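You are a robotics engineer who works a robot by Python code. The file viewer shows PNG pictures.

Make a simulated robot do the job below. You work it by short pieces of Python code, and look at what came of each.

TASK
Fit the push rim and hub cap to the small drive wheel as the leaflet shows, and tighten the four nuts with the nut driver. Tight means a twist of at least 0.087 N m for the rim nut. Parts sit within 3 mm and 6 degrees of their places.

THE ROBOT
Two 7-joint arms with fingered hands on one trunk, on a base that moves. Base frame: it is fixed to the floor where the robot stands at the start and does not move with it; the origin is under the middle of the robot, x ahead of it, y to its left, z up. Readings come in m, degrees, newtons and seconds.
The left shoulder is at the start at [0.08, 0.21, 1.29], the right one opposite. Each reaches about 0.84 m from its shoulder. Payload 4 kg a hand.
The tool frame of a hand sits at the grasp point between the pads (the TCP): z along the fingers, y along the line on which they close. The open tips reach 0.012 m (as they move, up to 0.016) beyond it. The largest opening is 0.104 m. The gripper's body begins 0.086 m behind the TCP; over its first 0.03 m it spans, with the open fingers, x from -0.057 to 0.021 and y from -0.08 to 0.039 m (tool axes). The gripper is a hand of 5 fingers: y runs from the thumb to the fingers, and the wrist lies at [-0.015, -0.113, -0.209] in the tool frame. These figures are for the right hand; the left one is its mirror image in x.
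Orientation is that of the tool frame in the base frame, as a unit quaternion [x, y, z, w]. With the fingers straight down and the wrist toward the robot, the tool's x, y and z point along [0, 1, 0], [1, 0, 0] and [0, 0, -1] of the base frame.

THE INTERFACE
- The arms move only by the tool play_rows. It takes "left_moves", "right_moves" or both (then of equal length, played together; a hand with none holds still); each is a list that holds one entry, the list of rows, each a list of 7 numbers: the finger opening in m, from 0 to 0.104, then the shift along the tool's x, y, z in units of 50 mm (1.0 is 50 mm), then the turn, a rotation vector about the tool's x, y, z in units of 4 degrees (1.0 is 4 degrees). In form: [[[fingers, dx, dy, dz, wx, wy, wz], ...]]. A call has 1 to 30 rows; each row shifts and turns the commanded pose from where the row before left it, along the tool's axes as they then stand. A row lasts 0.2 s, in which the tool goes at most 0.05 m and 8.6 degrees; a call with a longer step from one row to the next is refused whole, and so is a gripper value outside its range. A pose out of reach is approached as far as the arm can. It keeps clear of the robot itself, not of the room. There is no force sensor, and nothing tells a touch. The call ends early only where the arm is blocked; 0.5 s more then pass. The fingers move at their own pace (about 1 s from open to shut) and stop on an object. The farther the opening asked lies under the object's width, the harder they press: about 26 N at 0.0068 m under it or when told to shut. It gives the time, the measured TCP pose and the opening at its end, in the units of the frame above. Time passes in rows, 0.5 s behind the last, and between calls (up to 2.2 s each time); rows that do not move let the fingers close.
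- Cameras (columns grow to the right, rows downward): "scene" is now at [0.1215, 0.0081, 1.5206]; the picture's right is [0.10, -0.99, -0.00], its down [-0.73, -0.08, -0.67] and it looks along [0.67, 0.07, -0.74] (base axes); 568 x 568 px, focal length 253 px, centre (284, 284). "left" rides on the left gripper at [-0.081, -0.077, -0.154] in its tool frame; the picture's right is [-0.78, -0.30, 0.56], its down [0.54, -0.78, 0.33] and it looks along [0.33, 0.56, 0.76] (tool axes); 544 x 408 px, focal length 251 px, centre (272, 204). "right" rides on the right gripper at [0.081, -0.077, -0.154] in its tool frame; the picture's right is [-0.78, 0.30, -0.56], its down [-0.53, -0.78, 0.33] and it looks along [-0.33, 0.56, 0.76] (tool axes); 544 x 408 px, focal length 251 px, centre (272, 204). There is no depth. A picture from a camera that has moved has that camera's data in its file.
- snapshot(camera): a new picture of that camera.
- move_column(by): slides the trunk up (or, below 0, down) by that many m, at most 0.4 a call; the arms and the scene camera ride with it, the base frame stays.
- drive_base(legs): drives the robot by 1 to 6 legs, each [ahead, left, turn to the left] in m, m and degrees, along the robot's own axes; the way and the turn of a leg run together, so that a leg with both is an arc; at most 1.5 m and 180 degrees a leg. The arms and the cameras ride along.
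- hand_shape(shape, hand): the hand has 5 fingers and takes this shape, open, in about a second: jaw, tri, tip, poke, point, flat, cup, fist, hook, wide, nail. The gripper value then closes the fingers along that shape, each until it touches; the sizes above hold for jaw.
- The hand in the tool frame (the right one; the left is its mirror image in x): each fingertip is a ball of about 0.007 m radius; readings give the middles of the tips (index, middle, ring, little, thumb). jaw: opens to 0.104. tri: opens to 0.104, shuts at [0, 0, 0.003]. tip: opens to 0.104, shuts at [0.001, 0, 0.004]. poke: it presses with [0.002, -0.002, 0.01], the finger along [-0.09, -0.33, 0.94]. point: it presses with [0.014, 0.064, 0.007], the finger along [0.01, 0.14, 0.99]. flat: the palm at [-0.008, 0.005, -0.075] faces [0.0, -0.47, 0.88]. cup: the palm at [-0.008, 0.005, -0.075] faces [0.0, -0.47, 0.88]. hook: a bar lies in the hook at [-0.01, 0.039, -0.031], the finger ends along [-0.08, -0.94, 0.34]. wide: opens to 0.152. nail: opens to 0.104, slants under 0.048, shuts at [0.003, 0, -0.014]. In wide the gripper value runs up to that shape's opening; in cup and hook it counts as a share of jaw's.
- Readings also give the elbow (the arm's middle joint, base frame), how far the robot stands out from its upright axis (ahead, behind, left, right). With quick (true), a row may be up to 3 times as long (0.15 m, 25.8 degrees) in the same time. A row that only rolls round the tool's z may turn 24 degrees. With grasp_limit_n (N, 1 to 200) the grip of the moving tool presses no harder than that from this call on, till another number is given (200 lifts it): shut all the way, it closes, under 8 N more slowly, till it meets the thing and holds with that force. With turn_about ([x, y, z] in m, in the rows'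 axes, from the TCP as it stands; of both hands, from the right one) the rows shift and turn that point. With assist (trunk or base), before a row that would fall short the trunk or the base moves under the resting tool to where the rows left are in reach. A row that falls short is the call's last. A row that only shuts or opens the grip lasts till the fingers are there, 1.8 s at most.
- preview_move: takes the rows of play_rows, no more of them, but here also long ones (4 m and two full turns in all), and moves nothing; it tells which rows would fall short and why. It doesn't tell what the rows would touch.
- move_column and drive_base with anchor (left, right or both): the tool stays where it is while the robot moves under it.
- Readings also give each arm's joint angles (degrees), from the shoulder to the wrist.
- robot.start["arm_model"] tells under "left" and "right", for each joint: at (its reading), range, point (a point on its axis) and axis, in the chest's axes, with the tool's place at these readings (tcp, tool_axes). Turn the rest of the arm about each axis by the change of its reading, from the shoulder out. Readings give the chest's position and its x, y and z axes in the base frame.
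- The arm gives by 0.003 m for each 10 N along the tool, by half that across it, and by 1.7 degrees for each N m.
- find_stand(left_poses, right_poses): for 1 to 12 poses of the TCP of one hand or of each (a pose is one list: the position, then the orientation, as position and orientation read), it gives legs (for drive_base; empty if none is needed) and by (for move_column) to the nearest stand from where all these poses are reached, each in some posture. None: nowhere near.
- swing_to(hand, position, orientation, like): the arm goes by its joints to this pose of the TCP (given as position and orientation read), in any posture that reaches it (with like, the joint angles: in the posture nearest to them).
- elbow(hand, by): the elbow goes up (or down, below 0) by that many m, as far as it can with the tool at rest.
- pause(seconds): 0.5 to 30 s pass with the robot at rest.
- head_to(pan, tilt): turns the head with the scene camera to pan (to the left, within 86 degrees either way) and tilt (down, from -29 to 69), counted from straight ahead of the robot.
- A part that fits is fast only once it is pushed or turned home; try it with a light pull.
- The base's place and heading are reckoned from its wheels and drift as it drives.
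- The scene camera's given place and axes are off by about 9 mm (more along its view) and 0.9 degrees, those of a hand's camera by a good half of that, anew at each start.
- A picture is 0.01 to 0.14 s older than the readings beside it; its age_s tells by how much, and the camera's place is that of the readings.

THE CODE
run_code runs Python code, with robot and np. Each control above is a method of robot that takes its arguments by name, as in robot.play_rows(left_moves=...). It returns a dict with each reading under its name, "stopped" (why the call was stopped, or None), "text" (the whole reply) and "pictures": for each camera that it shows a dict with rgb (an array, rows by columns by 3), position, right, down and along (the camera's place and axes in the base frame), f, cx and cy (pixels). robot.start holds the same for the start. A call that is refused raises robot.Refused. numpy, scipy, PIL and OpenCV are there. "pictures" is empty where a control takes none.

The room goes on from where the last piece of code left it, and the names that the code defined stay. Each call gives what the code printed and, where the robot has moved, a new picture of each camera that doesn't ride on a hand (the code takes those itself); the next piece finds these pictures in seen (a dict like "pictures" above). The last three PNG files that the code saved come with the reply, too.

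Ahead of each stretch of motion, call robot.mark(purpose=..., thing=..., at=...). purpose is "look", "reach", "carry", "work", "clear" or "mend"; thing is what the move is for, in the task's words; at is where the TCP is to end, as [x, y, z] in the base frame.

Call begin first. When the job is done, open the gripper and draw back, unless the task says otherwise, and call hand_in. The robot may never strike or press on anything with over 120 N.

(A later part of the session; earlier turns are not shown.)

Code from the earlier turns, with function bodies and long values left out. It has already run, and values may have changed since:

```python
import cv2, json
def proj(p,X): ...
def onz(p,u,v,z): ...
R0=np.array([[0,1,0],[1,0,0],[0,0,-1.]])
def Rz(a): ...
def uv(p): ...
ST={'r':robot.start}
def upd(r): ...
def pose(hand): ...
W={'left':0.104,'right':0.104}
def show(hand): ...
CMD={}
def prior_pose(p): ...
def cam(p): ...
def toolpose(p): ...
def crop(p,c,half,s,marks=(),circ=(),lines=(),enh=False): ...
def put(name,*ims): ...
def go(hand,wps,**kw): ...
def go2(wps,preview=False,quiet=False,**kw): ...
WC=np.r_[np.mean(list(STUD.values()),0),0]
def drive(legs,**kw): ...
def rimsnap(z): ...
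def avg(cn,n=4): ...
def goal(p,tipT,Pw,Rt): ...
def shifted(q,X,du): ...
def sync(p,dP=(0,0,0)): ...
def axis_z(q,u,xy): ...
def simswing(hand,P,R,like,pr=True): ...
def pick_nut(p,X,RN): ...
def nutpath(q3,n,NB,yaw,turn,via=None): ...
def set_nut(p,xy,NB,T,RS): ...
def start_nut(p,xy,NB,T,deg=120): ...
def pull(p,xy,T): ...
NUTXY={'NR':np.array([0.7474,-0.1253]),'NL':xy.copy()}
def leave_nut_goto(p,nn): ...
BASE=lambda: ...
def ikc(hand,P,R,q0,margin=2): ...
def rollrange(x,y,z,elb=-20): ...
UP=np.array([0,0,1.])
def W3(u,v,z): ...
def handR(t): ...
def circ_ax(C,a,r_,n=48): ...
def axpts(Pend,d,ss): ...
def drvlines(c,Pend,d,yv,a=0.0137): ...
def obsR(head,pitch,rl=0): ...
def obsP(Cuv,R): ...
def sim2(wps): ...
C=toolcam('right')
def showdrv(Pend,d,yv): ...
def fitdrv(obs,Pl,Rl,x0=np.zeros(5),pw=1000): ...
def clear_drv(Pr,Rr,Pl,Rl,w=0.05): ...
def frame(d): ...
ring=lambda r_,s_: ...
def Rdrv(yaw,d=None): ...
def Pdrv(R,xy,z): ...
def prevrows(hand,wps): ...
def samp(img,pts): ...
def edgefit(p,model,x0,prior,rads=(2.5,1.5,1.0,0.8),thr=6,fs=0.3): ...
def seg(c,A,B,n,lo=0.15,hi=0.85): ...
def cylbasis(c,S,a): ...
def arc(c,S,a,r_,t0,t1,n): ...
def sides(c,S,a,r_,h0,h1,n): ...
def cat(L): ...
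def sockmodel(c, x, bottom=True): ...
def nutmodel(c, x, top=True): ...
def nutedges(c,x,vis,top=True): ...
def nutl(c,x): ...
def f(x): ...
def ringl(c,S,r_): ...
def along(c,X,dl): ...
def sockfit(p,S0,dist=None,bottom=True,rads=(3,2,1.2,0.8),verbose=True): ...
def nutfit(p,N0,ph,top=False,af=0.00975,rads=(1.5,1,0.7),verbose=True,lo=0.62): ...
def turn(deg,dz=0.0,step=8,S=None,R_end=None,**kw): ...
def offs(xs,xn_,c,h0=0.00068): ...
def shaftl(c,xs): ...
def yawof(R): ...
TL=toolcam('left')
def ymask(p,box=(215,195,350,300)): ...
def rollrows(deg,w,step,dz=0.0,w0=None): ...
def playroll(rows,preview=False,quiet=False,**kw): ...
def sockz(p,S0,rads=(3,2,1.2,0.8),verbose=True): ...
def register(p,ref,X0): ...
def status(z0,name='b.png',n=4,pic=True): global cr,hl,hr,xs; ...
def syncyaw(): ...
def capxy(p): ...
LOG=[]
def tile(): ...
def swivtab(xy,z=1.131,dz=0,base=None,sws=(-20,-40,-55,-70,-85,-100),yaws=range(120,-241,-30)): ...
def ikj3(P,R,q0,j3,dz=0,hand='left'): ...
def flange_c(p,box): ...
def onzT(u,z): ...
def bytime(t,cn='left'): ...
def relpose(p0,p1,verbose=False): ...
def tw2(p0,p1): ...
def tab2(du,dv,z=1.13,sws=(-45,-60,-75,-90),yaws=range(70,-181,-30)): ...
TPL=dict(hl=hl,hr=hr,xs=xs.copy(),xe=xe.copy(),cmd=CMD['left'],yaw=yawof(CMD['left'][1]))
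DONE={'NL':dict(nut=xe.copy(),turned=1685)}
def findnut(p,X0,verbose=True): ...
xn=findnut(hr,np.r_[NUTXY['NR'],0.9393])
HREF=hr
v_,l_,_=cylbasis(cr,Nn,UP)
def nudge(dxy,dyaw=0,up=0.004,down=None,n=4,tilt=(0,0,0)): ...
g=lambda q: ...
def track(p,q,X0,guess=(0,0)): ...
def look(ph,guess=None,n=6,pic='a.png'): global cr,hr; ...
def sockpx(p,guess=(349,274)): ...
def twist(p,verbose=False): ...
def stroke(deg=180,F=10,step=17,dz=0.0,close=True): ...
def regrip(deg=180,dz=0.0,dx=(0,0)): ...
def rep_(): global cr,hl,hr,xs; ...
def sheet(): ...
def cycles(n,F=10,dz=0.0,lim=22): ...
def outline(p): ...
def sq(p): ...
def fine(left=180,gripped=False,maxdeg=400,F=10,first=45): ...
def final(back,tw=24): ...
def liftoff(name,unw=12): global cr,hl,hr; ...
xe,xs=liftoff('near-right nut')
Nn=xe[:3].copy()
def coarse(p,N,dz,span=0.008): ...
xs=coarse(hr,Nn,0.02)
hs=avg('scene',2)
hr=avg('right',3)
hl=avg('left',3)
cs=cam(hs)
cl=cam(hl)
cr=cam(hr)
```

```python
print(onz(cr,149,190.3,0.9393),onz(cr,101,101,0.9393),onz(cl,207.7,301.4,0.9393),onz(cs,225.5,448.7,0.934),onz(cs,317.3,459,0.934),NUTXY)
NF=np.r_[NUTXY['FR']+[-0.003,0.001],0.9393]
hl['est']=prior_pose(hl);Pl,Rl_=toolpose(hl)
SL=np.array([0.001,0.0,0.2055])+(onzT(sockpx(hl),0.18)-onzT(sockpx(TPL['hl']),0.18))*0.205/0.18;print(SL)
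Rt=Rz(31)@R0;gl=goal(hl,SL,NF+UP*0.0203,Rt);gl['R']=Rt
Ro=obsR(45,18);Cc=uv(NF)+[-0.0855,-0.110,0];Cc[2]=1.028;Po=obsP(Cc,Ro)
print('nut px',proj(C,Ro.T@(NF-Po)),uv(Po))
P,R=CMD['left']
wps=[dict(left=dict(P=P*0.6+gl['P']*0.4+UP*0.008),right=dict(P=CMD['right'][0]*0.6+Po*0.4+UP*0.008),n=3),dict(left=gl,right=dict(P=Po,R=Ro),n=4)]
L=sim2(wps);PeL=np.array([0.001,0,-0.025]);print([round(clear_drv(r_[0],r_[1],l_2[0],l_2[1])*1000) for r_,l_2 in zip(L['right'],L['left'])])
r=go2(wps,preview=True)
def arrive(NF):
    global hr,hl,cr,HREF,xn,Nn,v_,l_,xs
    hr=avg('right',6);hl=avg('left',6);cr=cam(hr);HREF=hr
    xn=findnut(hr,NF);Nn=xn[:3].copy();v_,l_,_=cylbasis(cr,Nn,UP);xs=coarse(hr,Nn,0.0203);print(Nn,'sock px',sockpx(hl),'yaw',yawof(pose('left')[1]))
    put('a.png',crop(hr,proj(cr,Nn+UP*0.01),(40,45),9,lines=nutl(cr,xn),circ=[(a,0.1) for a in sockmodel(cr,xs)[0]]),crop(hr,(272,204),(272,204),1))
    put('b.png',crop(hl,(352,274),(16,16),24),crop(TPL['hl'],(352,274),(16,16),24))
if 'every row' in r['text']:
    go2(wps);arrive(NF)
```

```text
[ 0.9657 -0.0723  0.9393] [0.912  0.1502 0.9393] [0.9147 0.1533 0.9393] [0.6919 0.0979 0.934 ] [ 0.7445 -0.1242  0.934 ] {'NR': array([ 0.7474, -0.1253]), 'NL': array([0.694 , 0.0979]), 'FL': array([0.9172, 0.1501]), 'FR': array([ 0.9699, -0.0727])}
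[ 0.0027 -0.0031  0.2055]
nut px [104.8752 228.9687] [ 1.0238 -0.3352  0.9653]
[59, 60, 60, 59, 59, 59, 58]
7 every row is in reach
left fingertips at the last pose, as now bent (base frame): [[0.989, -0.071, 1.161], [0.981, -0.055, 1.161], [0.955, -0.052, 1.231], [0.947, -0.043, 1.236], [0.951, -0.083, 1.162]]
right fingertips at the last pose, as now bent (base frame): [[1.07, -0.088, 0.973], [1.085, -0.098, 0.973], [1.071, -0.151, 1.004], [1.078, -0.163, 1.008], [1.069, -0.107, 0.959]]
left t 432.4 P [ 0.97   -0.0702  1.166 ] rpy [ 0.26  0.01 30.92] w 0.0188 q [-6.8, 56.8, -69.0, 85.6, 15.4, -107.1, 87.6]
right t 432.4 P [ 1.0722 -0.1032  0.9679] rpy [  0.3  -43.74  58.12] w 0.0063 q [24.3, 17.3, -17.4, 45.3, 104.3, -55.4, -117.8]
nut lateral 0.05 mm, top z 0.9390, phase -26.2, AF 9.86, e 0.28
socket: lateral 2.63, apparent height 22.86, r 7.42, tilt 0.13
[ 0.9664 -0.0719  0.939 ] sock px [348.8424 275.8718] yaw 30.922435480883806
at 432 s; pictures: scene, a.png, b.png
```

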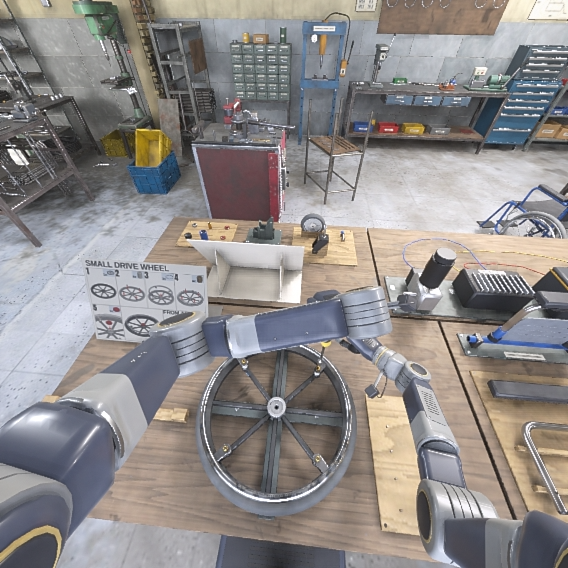

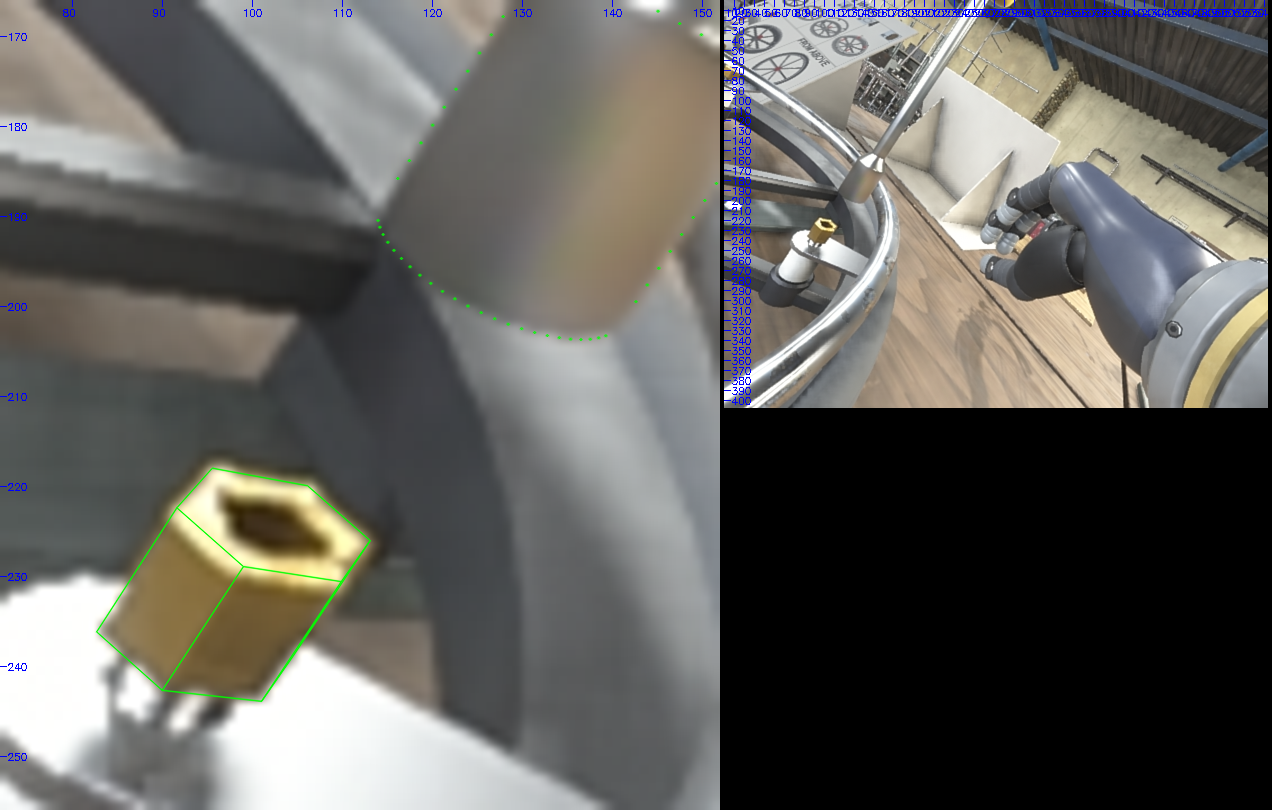

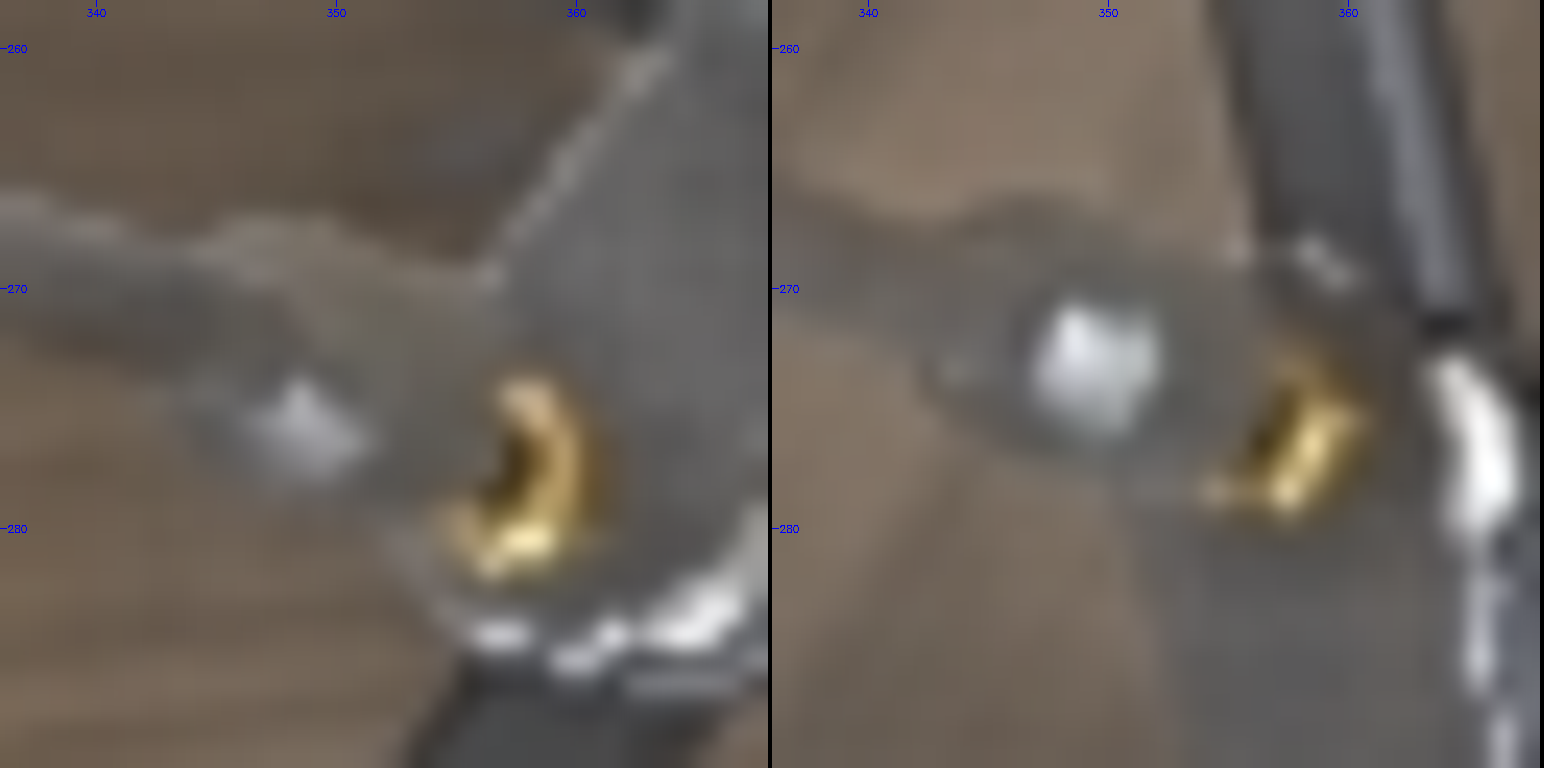

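```python
SL=np.array([0.001,0.0,0.2055])+(onzT(np.array([350.1,274.2]),0.18)-onzT(np.array([349.4,273.0]),0.18))*0.205/0.18;print(SL)
P,R=CMD['left'];R1=Rz(2)@R;S=P+R@SL-l_*0.0026
robot.mark(purpose='work',thing='far-right nut, with the nut driver',at=[float(a) for a in S-R1@SL-UP*0.034])
go('left',[dict(P=S-R1@SL-UP*0.014,R=R1,n=3),dict(P=S-R1@SL-UP*0.0205,n=3)])
xs,xn2,e_=look(xn[3],guess=0.002);print(pose('left')[0])
```

```text
[ 0.0009 -0.002   0.2055]
left t 433.9 P [ 0.9679 -0.0698  1.1441] rpy [ 0.36  0.06 32.51] w 0.0188 q [-6.9, 54.4, -69.9, 84.1, 13.4, -105.8, 89.7]
   read-cmd mm [-7.7 -6.5  1.1] deg [ 0.26  0.25 -0.49]
  socket-nut: lateral -0.33 mm, apparent height 1.91 mm, r 7.55, tilt -0.05; nut phase -26.7, dl 0.11 dz -0.18
  if touching: lateral -0.33 radial -1.99 mm
[ 0.9679 -0.0698  1.1441]
at 434 s; pictures: scene, a.png
```

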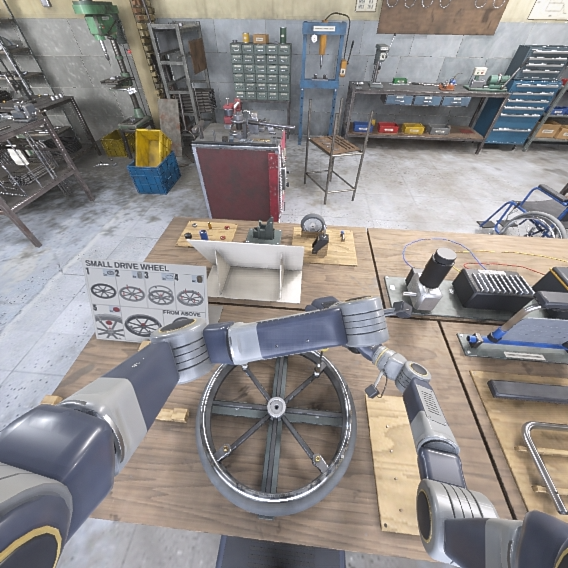

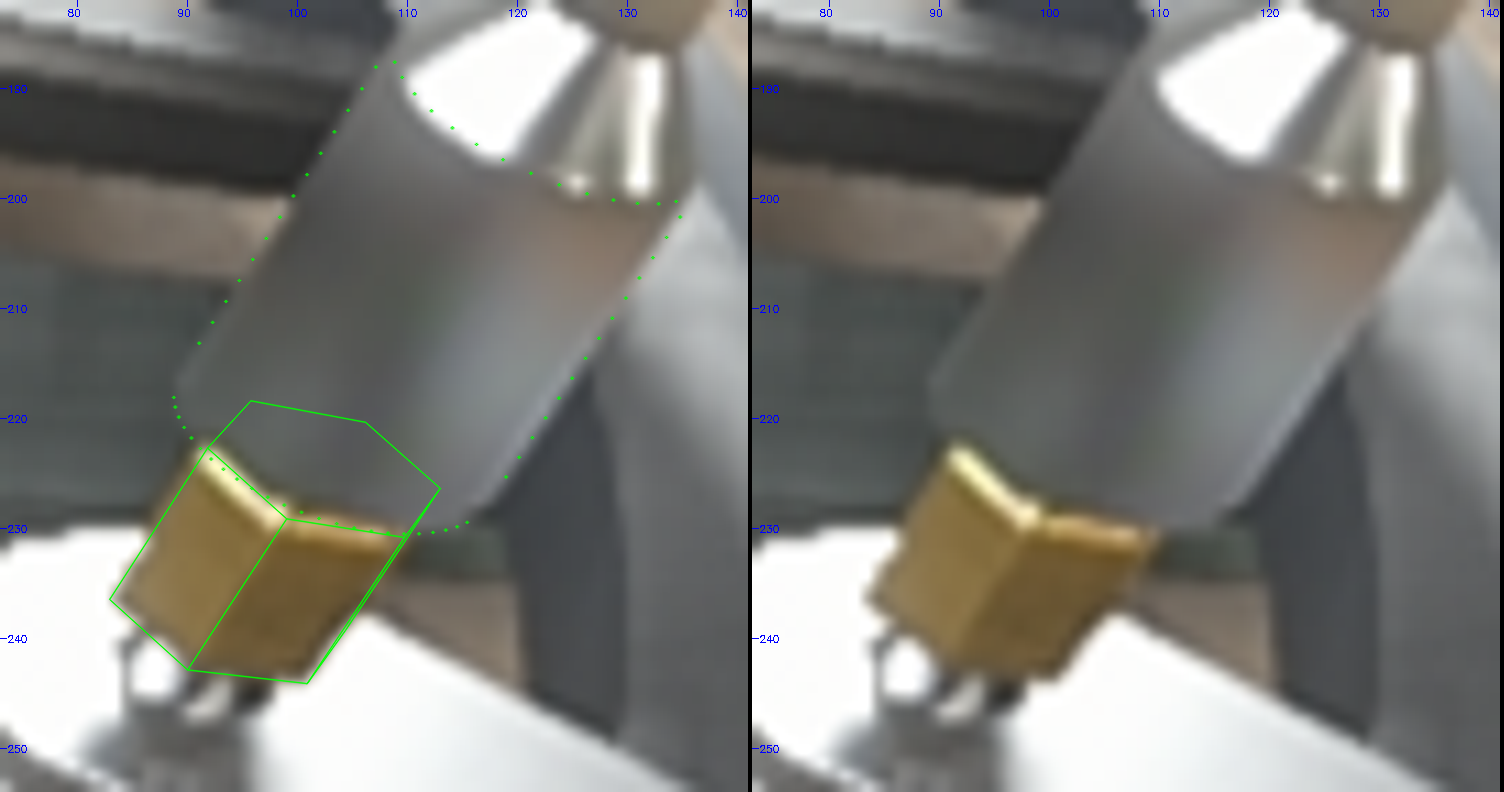

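```python
P,R=CMD['left'];d_=l_*0.00035
go('left',[dict(P=P+d_-UP*0.0005,n=1),dict(P=P+d_-UP*0.003,n=3)])
xs,xn2,e_=look(xn[3])
```

```text
left t 435.0 P [ 0.9685 -0.0684  1.1414] rpy [ 0.36  0.06 32.51] w 0.0188 q [-7.0, 54.3, -69.9, 83.6, 13.2, -105.4, 89.7]
   read-cmd mm [-7.4 -5.   1.4] deg [ 0.26  0.25 -0.49]
  socket-nut: lateral -0.04 mm, apparent height -0.16 mm, r 7.56, tilt 0.10; nut phase -27.6, dl 0.17 dz -0.03
  if touching: lateral -0.04 radial 1.35 mm
at 435 s; pictures: scene, a.png
```

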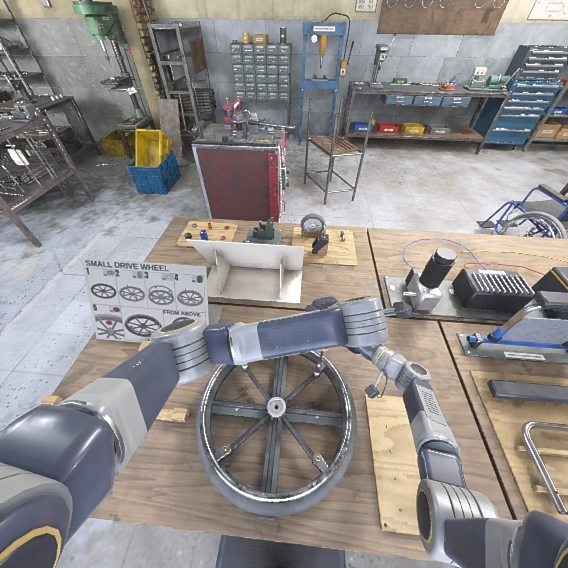

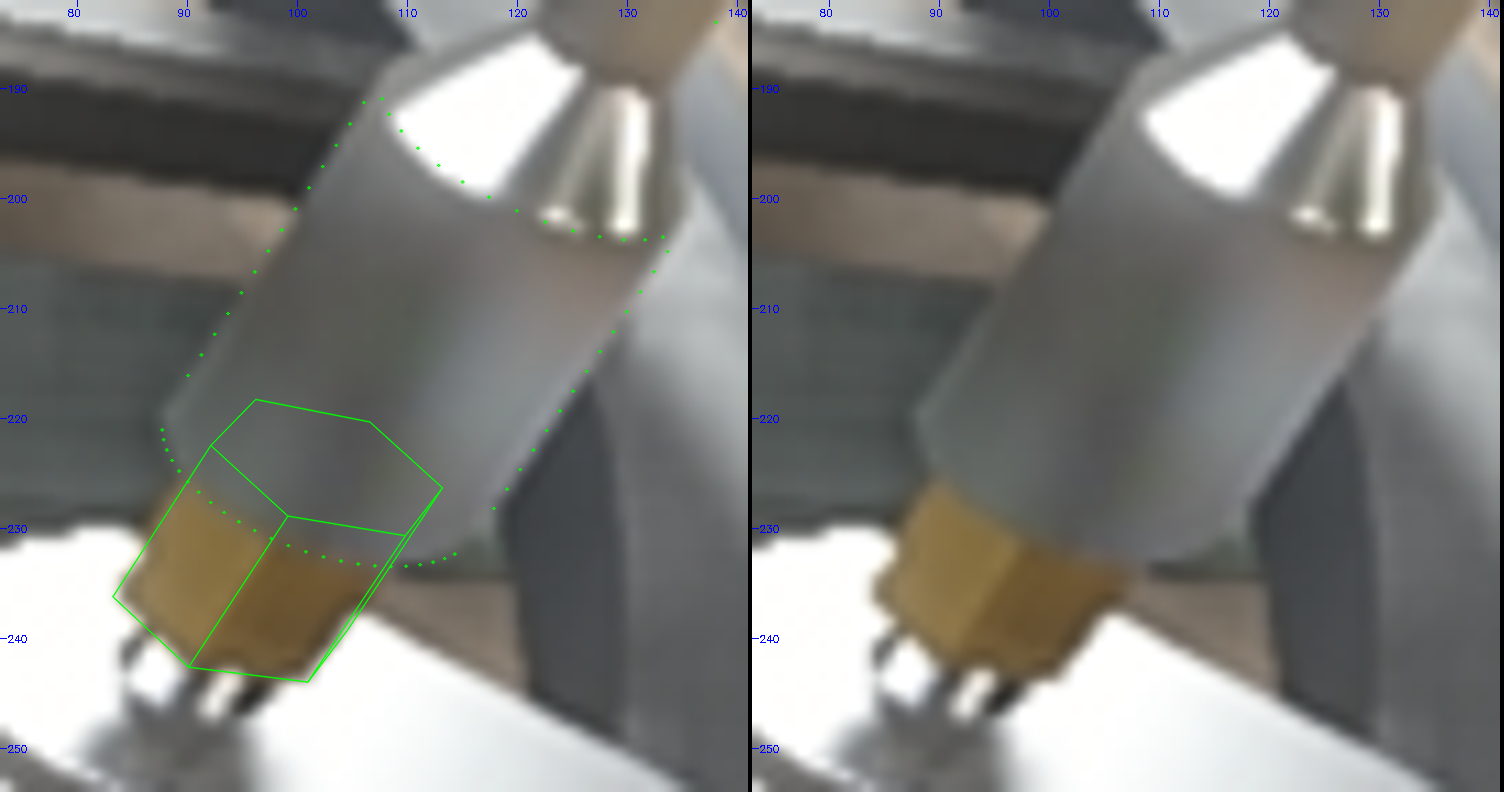

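```python
go('left',[dict(P=CMD['left'][0]-UP*0.0015,n=2)])
xs,xn2,e_=look(xn[3])
```

```text
left t 435.8 P [ 0.9688 -0.0682  1.1411] rpy [ 0.26  0.01 32.51] w 0.0188 q [-7.0, 54.2, -69.9, 83.5, 13.1, -105.2, 89.6]
   read-cmd mm [-7.1 -4.8  2.6] deg [ 0.21  0.15 -0.49]
  socket-nut: lateral -0.05 mm, apparent height -0.15 mm, r 7.55, tilt 0.13; nut phase -27.8, dl 0.22 dz -0.15
  if touching: lateral -0.05 radial 1.34 mm
at 436 s; pictures: scene, a.png
```

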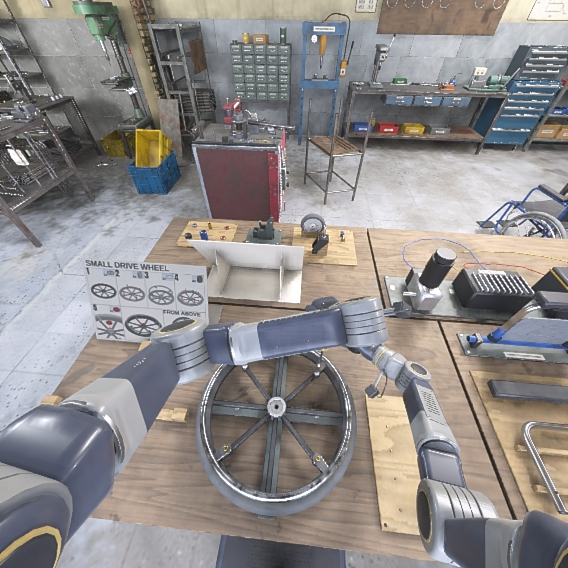

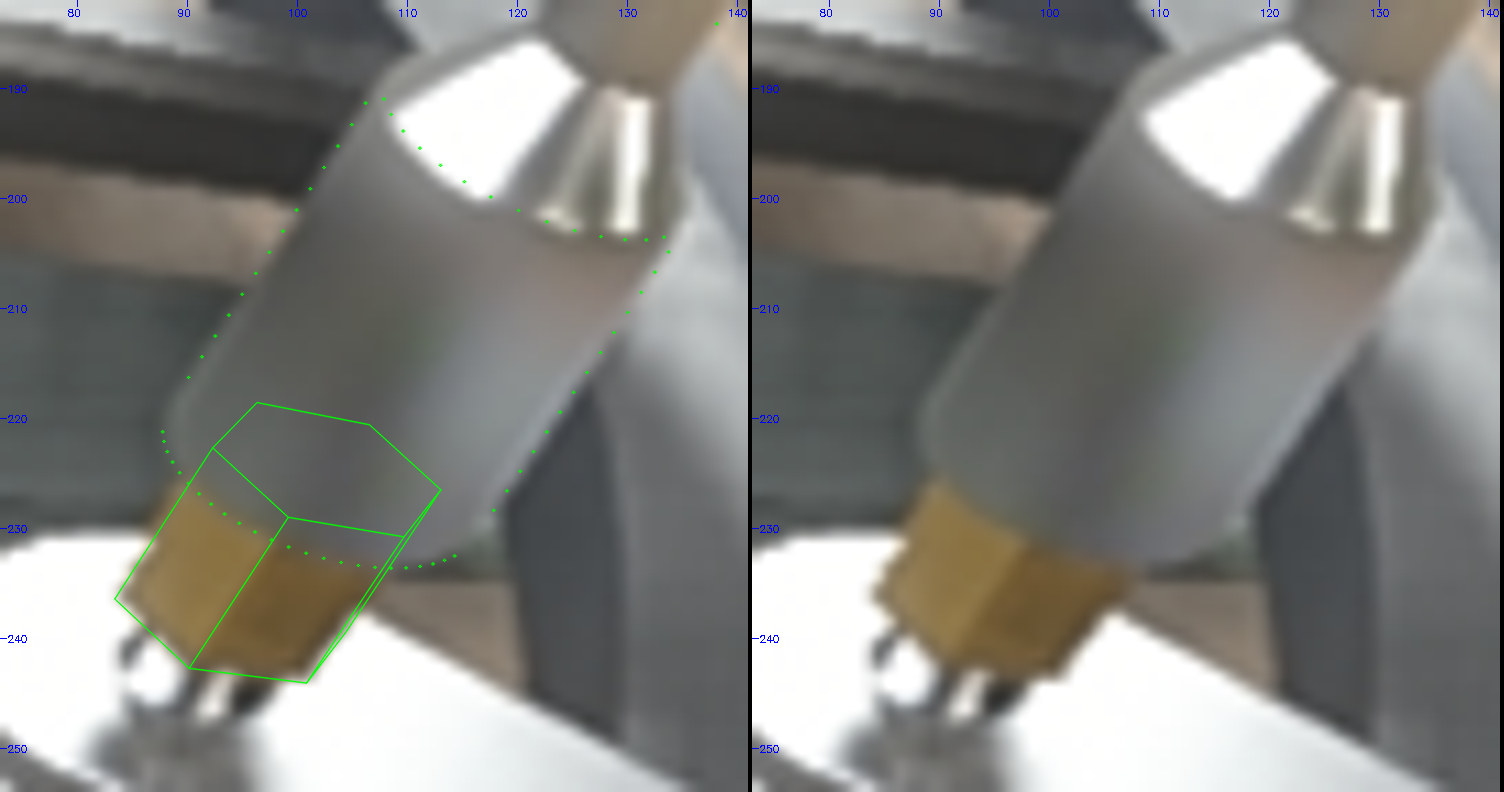

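```python
nudge(-v_*0.0013,-4,up=0.0035,down=0.0038)
xs,xn2,e_=look(xn[3])
```

```text
left t 437.4 P [ 0.9695 -0.0686  1.1387] rpy [ 0.44  0.39 28.92] w 0.0188 q [-5.4, 53.6, -70.8, 84.9, 13.3, -103.2, 86.7]
   read-cmd mm [-7.  -6.2  0.5] deg [ 0.19  0.55 -0.08]
  socket-nut: lateral -0.10 mm, apparent height -3.52 mm, r 7.61, tilt -0.06; nut phase -27.1, dl 0.15 dz -0.25
  if touching: lateral -0.10 radial 6.77 mm
at 437 s; pictures: scene, a.png
```

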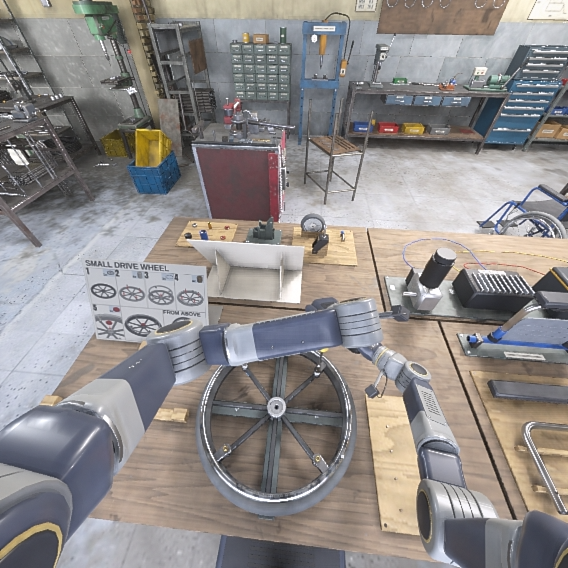

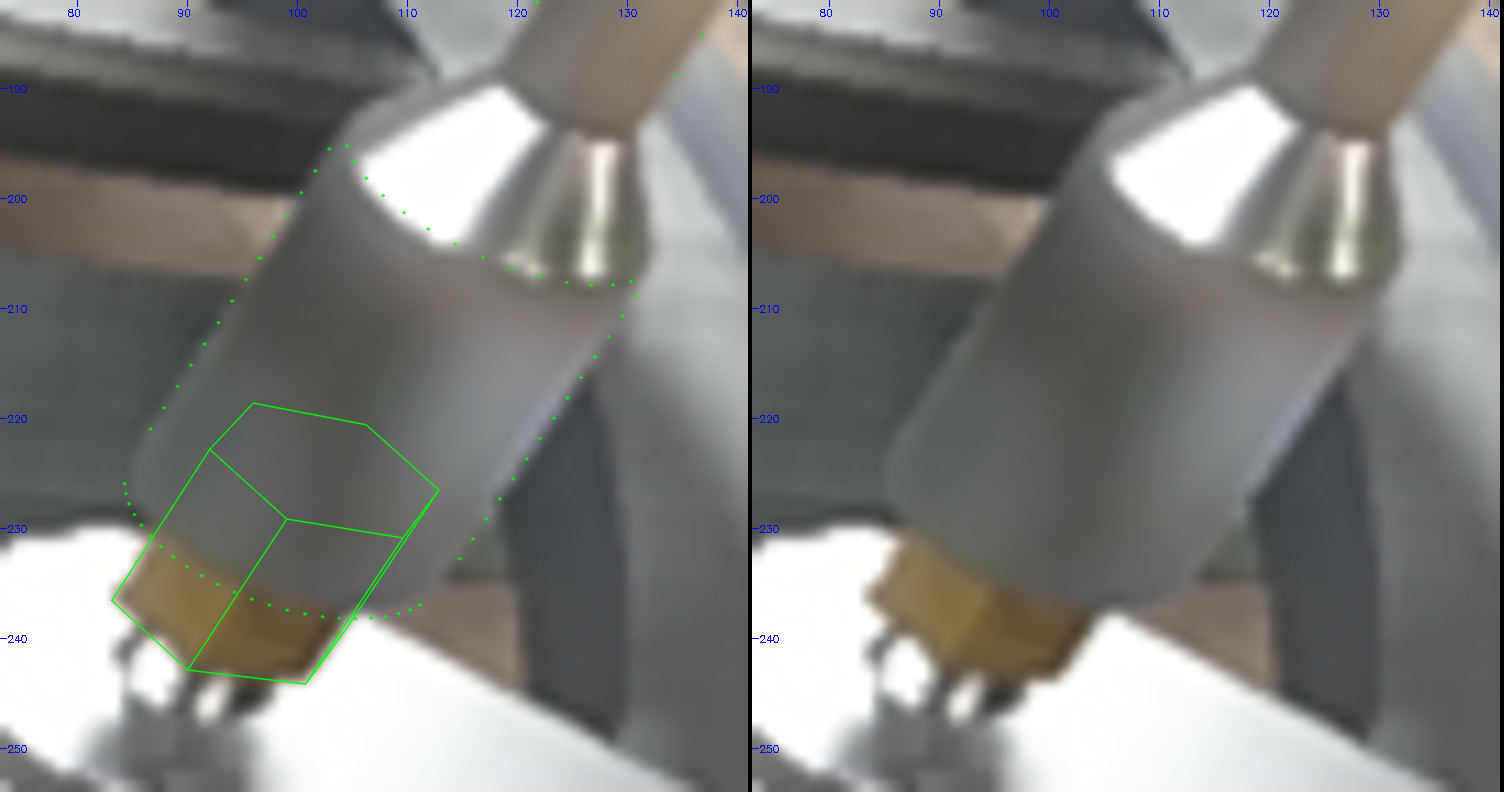

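```python
P,R=CMD['left'];dsh=R@[0,-0.002,0]
go('left',[dict(P=P-UP*0.0035+dsh*0.3,n=2),dict(P=P-UP*0.0075+dsh,n=2)],quiet=True)
xs=np.r_[Nn[:2],0.928];TURNED=[0.0];ZL=[];LOG.clear()
status(0.928,pic=False)
try:
    stroke(165,F=26,close=False,step=16)
    upd(robot.play_rows(left_moves=[[[0.02,0,0,0,0,0,0],[0.03,0,0,0,0,0,0]]]));W['left']=0.03
    regrip(180,dz=0.0012)
finally: sheet()
```

```text
socket lateral 0.07 mm, z 0.9283, lean -0.66 deg (flange 25.2 mm wide), e 0.34
  shift [-0.1  0.3] [[262.8, 243.7], [317.5, 262.0]] [[-0.0086, 0.016, 0.0038], [0.0093, 0.0173, 0.0039]] [0.0013, -0.0228, 0.0028] elbow [ 0.77 -0.02  1.27]
t 442 turned 165 yaw -136.4 w 0.019 | z 0.9274 lat -0.2 | cap [263.7 244.7] twist 30 thumb x 1.3 | q [  -7   72  -73   37  101  -97 -107]
t 446 turned 165 yaw 43.7 w 0.055 | z 0.9262 lat -0.2 | cap [262.1 243.7] twist 39 thumb x 0.1 | q [ -12   54  -68   78   13 -109  100]
at 446 s; pictures: scene, b.png
```

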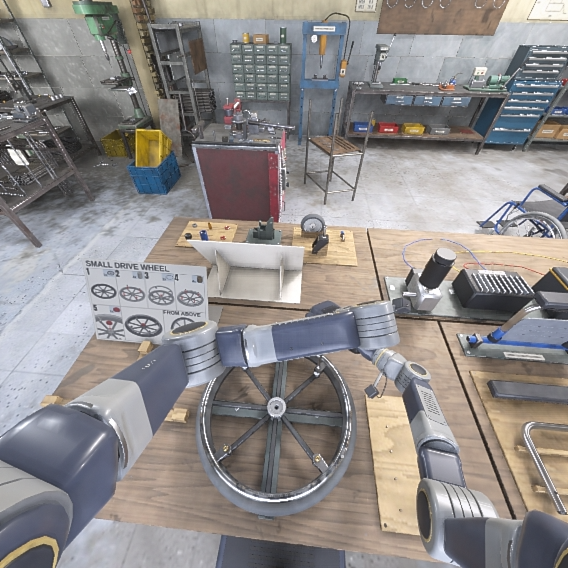

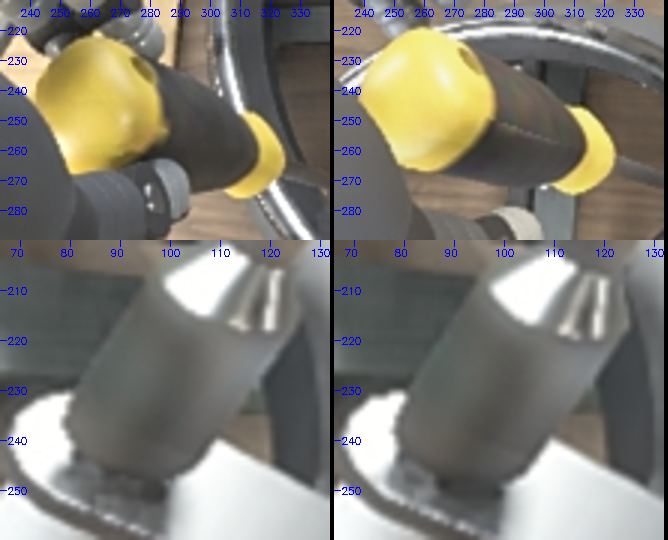

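```python
def cycles(n,F=10,dz=0.0):
    for i in range(n):
        b0=sq(hl)[0];stroke(F=F);b1=sq(hl)[0];c_,a_=capxy(hl)
        if b1-b0<-16 or b1<-13 or ST['r']['left_fingertips'][4][0]<-0.0028 or np.abs(c_-[264,244]).max()>4.5: print('LAG',b0,b1);return True
        regrip(dz=dz if i<5 else 0)
    return False
LOG.clear()
try: cycles(8,dz=0.0004)
finally: sheet()
```

```text
t 450 turned 345 yaw -136.2 w 0.024 | z 0.9261 lat -0.2 | cap [263.7 245.4] twist 40 thumb x -1.0 | q [  -6   72  -75   38  103  -95 -107]
t 454 turned 345 yaw 43.6 w 0.057 | z 0.9257 lat -0.2 | cap [261.7 242.3] twist 38 thumb x 0.2 | q [ -11   54  -69   78   13 -109  100]
t 459 turned 525 yaw -136.4 w 0.022 | z 0.9256 lat -0.2 | cap [264.1 246. ] twist 38 thumb x 0.0 | q [  -6   72  -76   37  104  -95 -107]
t 463 turned 525 yaw 43.7 w 0.057 | z 0.9253 lat -0.2 | cap [262.2 243.9] twist 42 thumb x 0.0 | q [ -11   54  -69   78   13 -109  100]
t 467 turned 705 yaw -136.2 w 0.025 | z 0.9251 lat -0.3 | cap [262.  244.3] twist 42 thumb x 1.0 | q [  -6   72  -75   37  103  -96 -107]
t 471 turned 705 yaw 43.3 w 0.057 | z 0.9248 lat -0.2 | cap [262.  242.5] twist 38 thumb x -0.3 | q [ -11   55  -71   78   14 -109  101]
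t 476 turned 885 yaw -136.4 w 0.027 | z 0.9245 lat -0.2 | cap [263.5 242.6] twist 36 thumb x -1.2 | q [  -6   72  -75   37  103  -96 -107]
t 480 turned 885 yaw 43.5 w 0.055 | z 0.9243 lat -0.2 | cap [262.6 243.5] twist 45 thumb x 0.5 | q [ -12   54  -68   78   12 -109   99]
t 484 turned 1065 yaw -136.4 w 0.027 | z 0.9244 lat -0.2 | cap [262.4 243.2] twist 43 thumb x 0.4 | q [  -7   71  -73   37  101  -96 -107]
t 488 turned 1065 yaw 43.7 w 0.056 | z 0.9243 lat -0.2 | cap [262.3 243.5] twist 37 thumb x -0.2 | q [ -12   54  -68   78   12 -109   99]
t 492 turned 1245 yaw -136.5 w 0.027 | z 0.9245 lat -0.3 | cap [261.6 242.6] twist 33 thumb x 0.1 | q [  -6   72  -74   37  102  -96 -107]
t 496 turned 1245 yaw 43.5 w 0.056 | z 0.9242 lat -0.2 | cap [262.8 243.9] twist 47 thumb x -0.3 | q [ -11   54  -68   78   12 -109   99]
t 501 turned 1425 yaw -136.4 w 0.026 | z 0.9244 lat -0.2 | cap [263.4 243.7] twist 45 thumb x -0.9 | q [  -6   72  -74   37  102  -96 -107]
t 505 turned 1425 yaw 43.5 w 0.056 | z 0.9242 lat -0.2 | cap [262.6 242.8] twist 39 thumb x 0.0 | q [ -12   52  -66   78   10 -109   97]
t 509 turned 1605 yaw -136.7 w 0.027 | z 0.9245 lat -0.2 | cap [262.3 242.5] twist 45 thumb x 0.2 | q [  -7   71  -73   37  100  -97 -108]
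t 513 turned 1605 yaw 43.5 w 0.056 | z 0.9241 lat -0.1 | cap [263.8 243.7] twist 41 thumb x -0.3 | q [ -12   53  -67   78   11 -109   98]
at 513 s; pictures: scene, b.png, c.png, a.png
```

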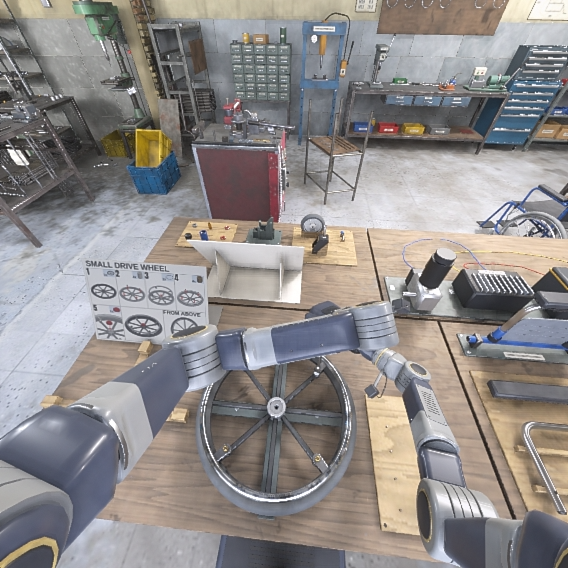

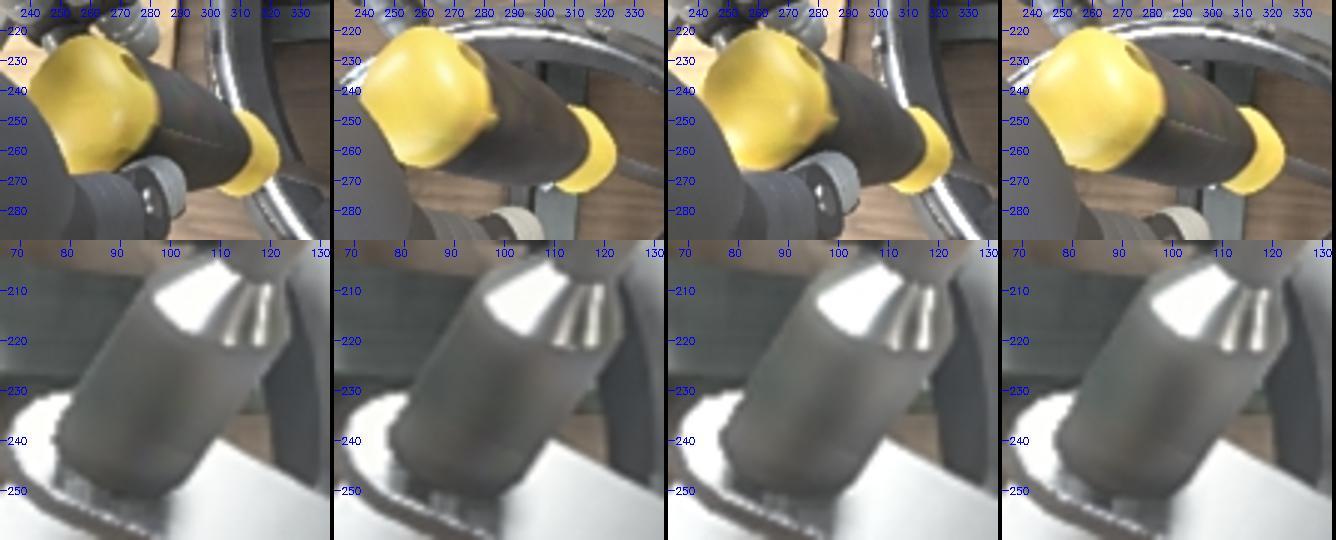

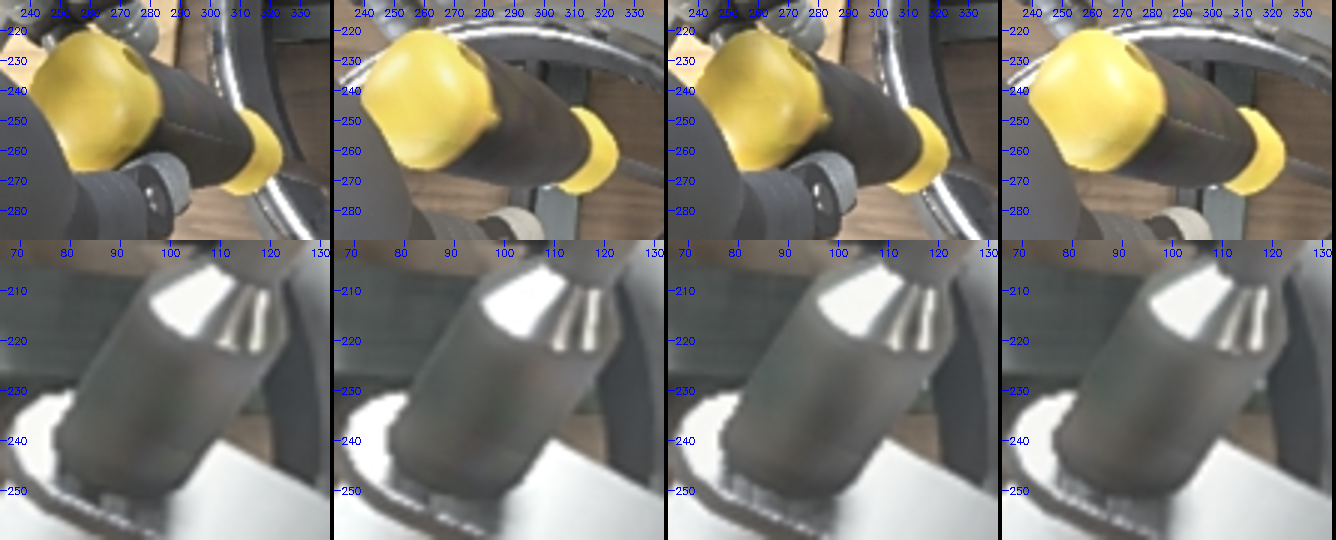

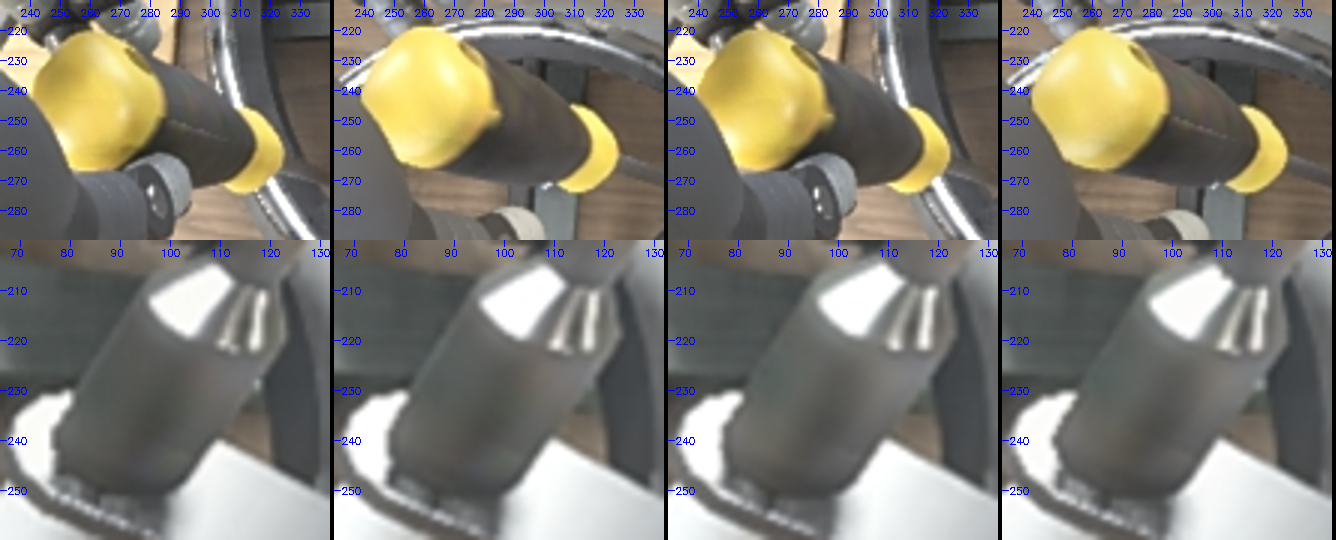

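```python
LOG.clear()
try: fine(180,False,first=60)
finally: sheet()
```

```text
t 517 turned 1665 yaw -16.4 w 0.027 | z 0.9242 lat -0.3 | cap [263.4 243.2] twist 999 thumb x -0.7 | q [ 15  54 -81  95  28 -73  46]
    outline -5 -> -9
t 518 turned 1710 yaw -61.3 w 0.026 | z 0.9242 lat -0.2 | cap [264.1 243.2] twist 999 thumb x -0.7 | q [ 20  61 -82  84  70 -58 -16]
    outline -5 -> -6
t 519 turned 1755 yaw -106.3 w 0.027 | z 0.9243 lat -0.3 | cap [263.9 242.5] twist 999 thumb x -2.0 | q [  7  66 -75  58  98 -78 -76]
    outline -5 -> -10
t 520 turned 1785 yaw -136.5 w 0.024 | z 0.9247 lat -0.0 | cap [270.1 239.5] twist 999 thumb x 4.9 | q [  -7   71  -73   36  101  -96 -108]
    outline -5 -> -32
LAG, stroke left 0
at 520 s; pictures: scene, b.png
```

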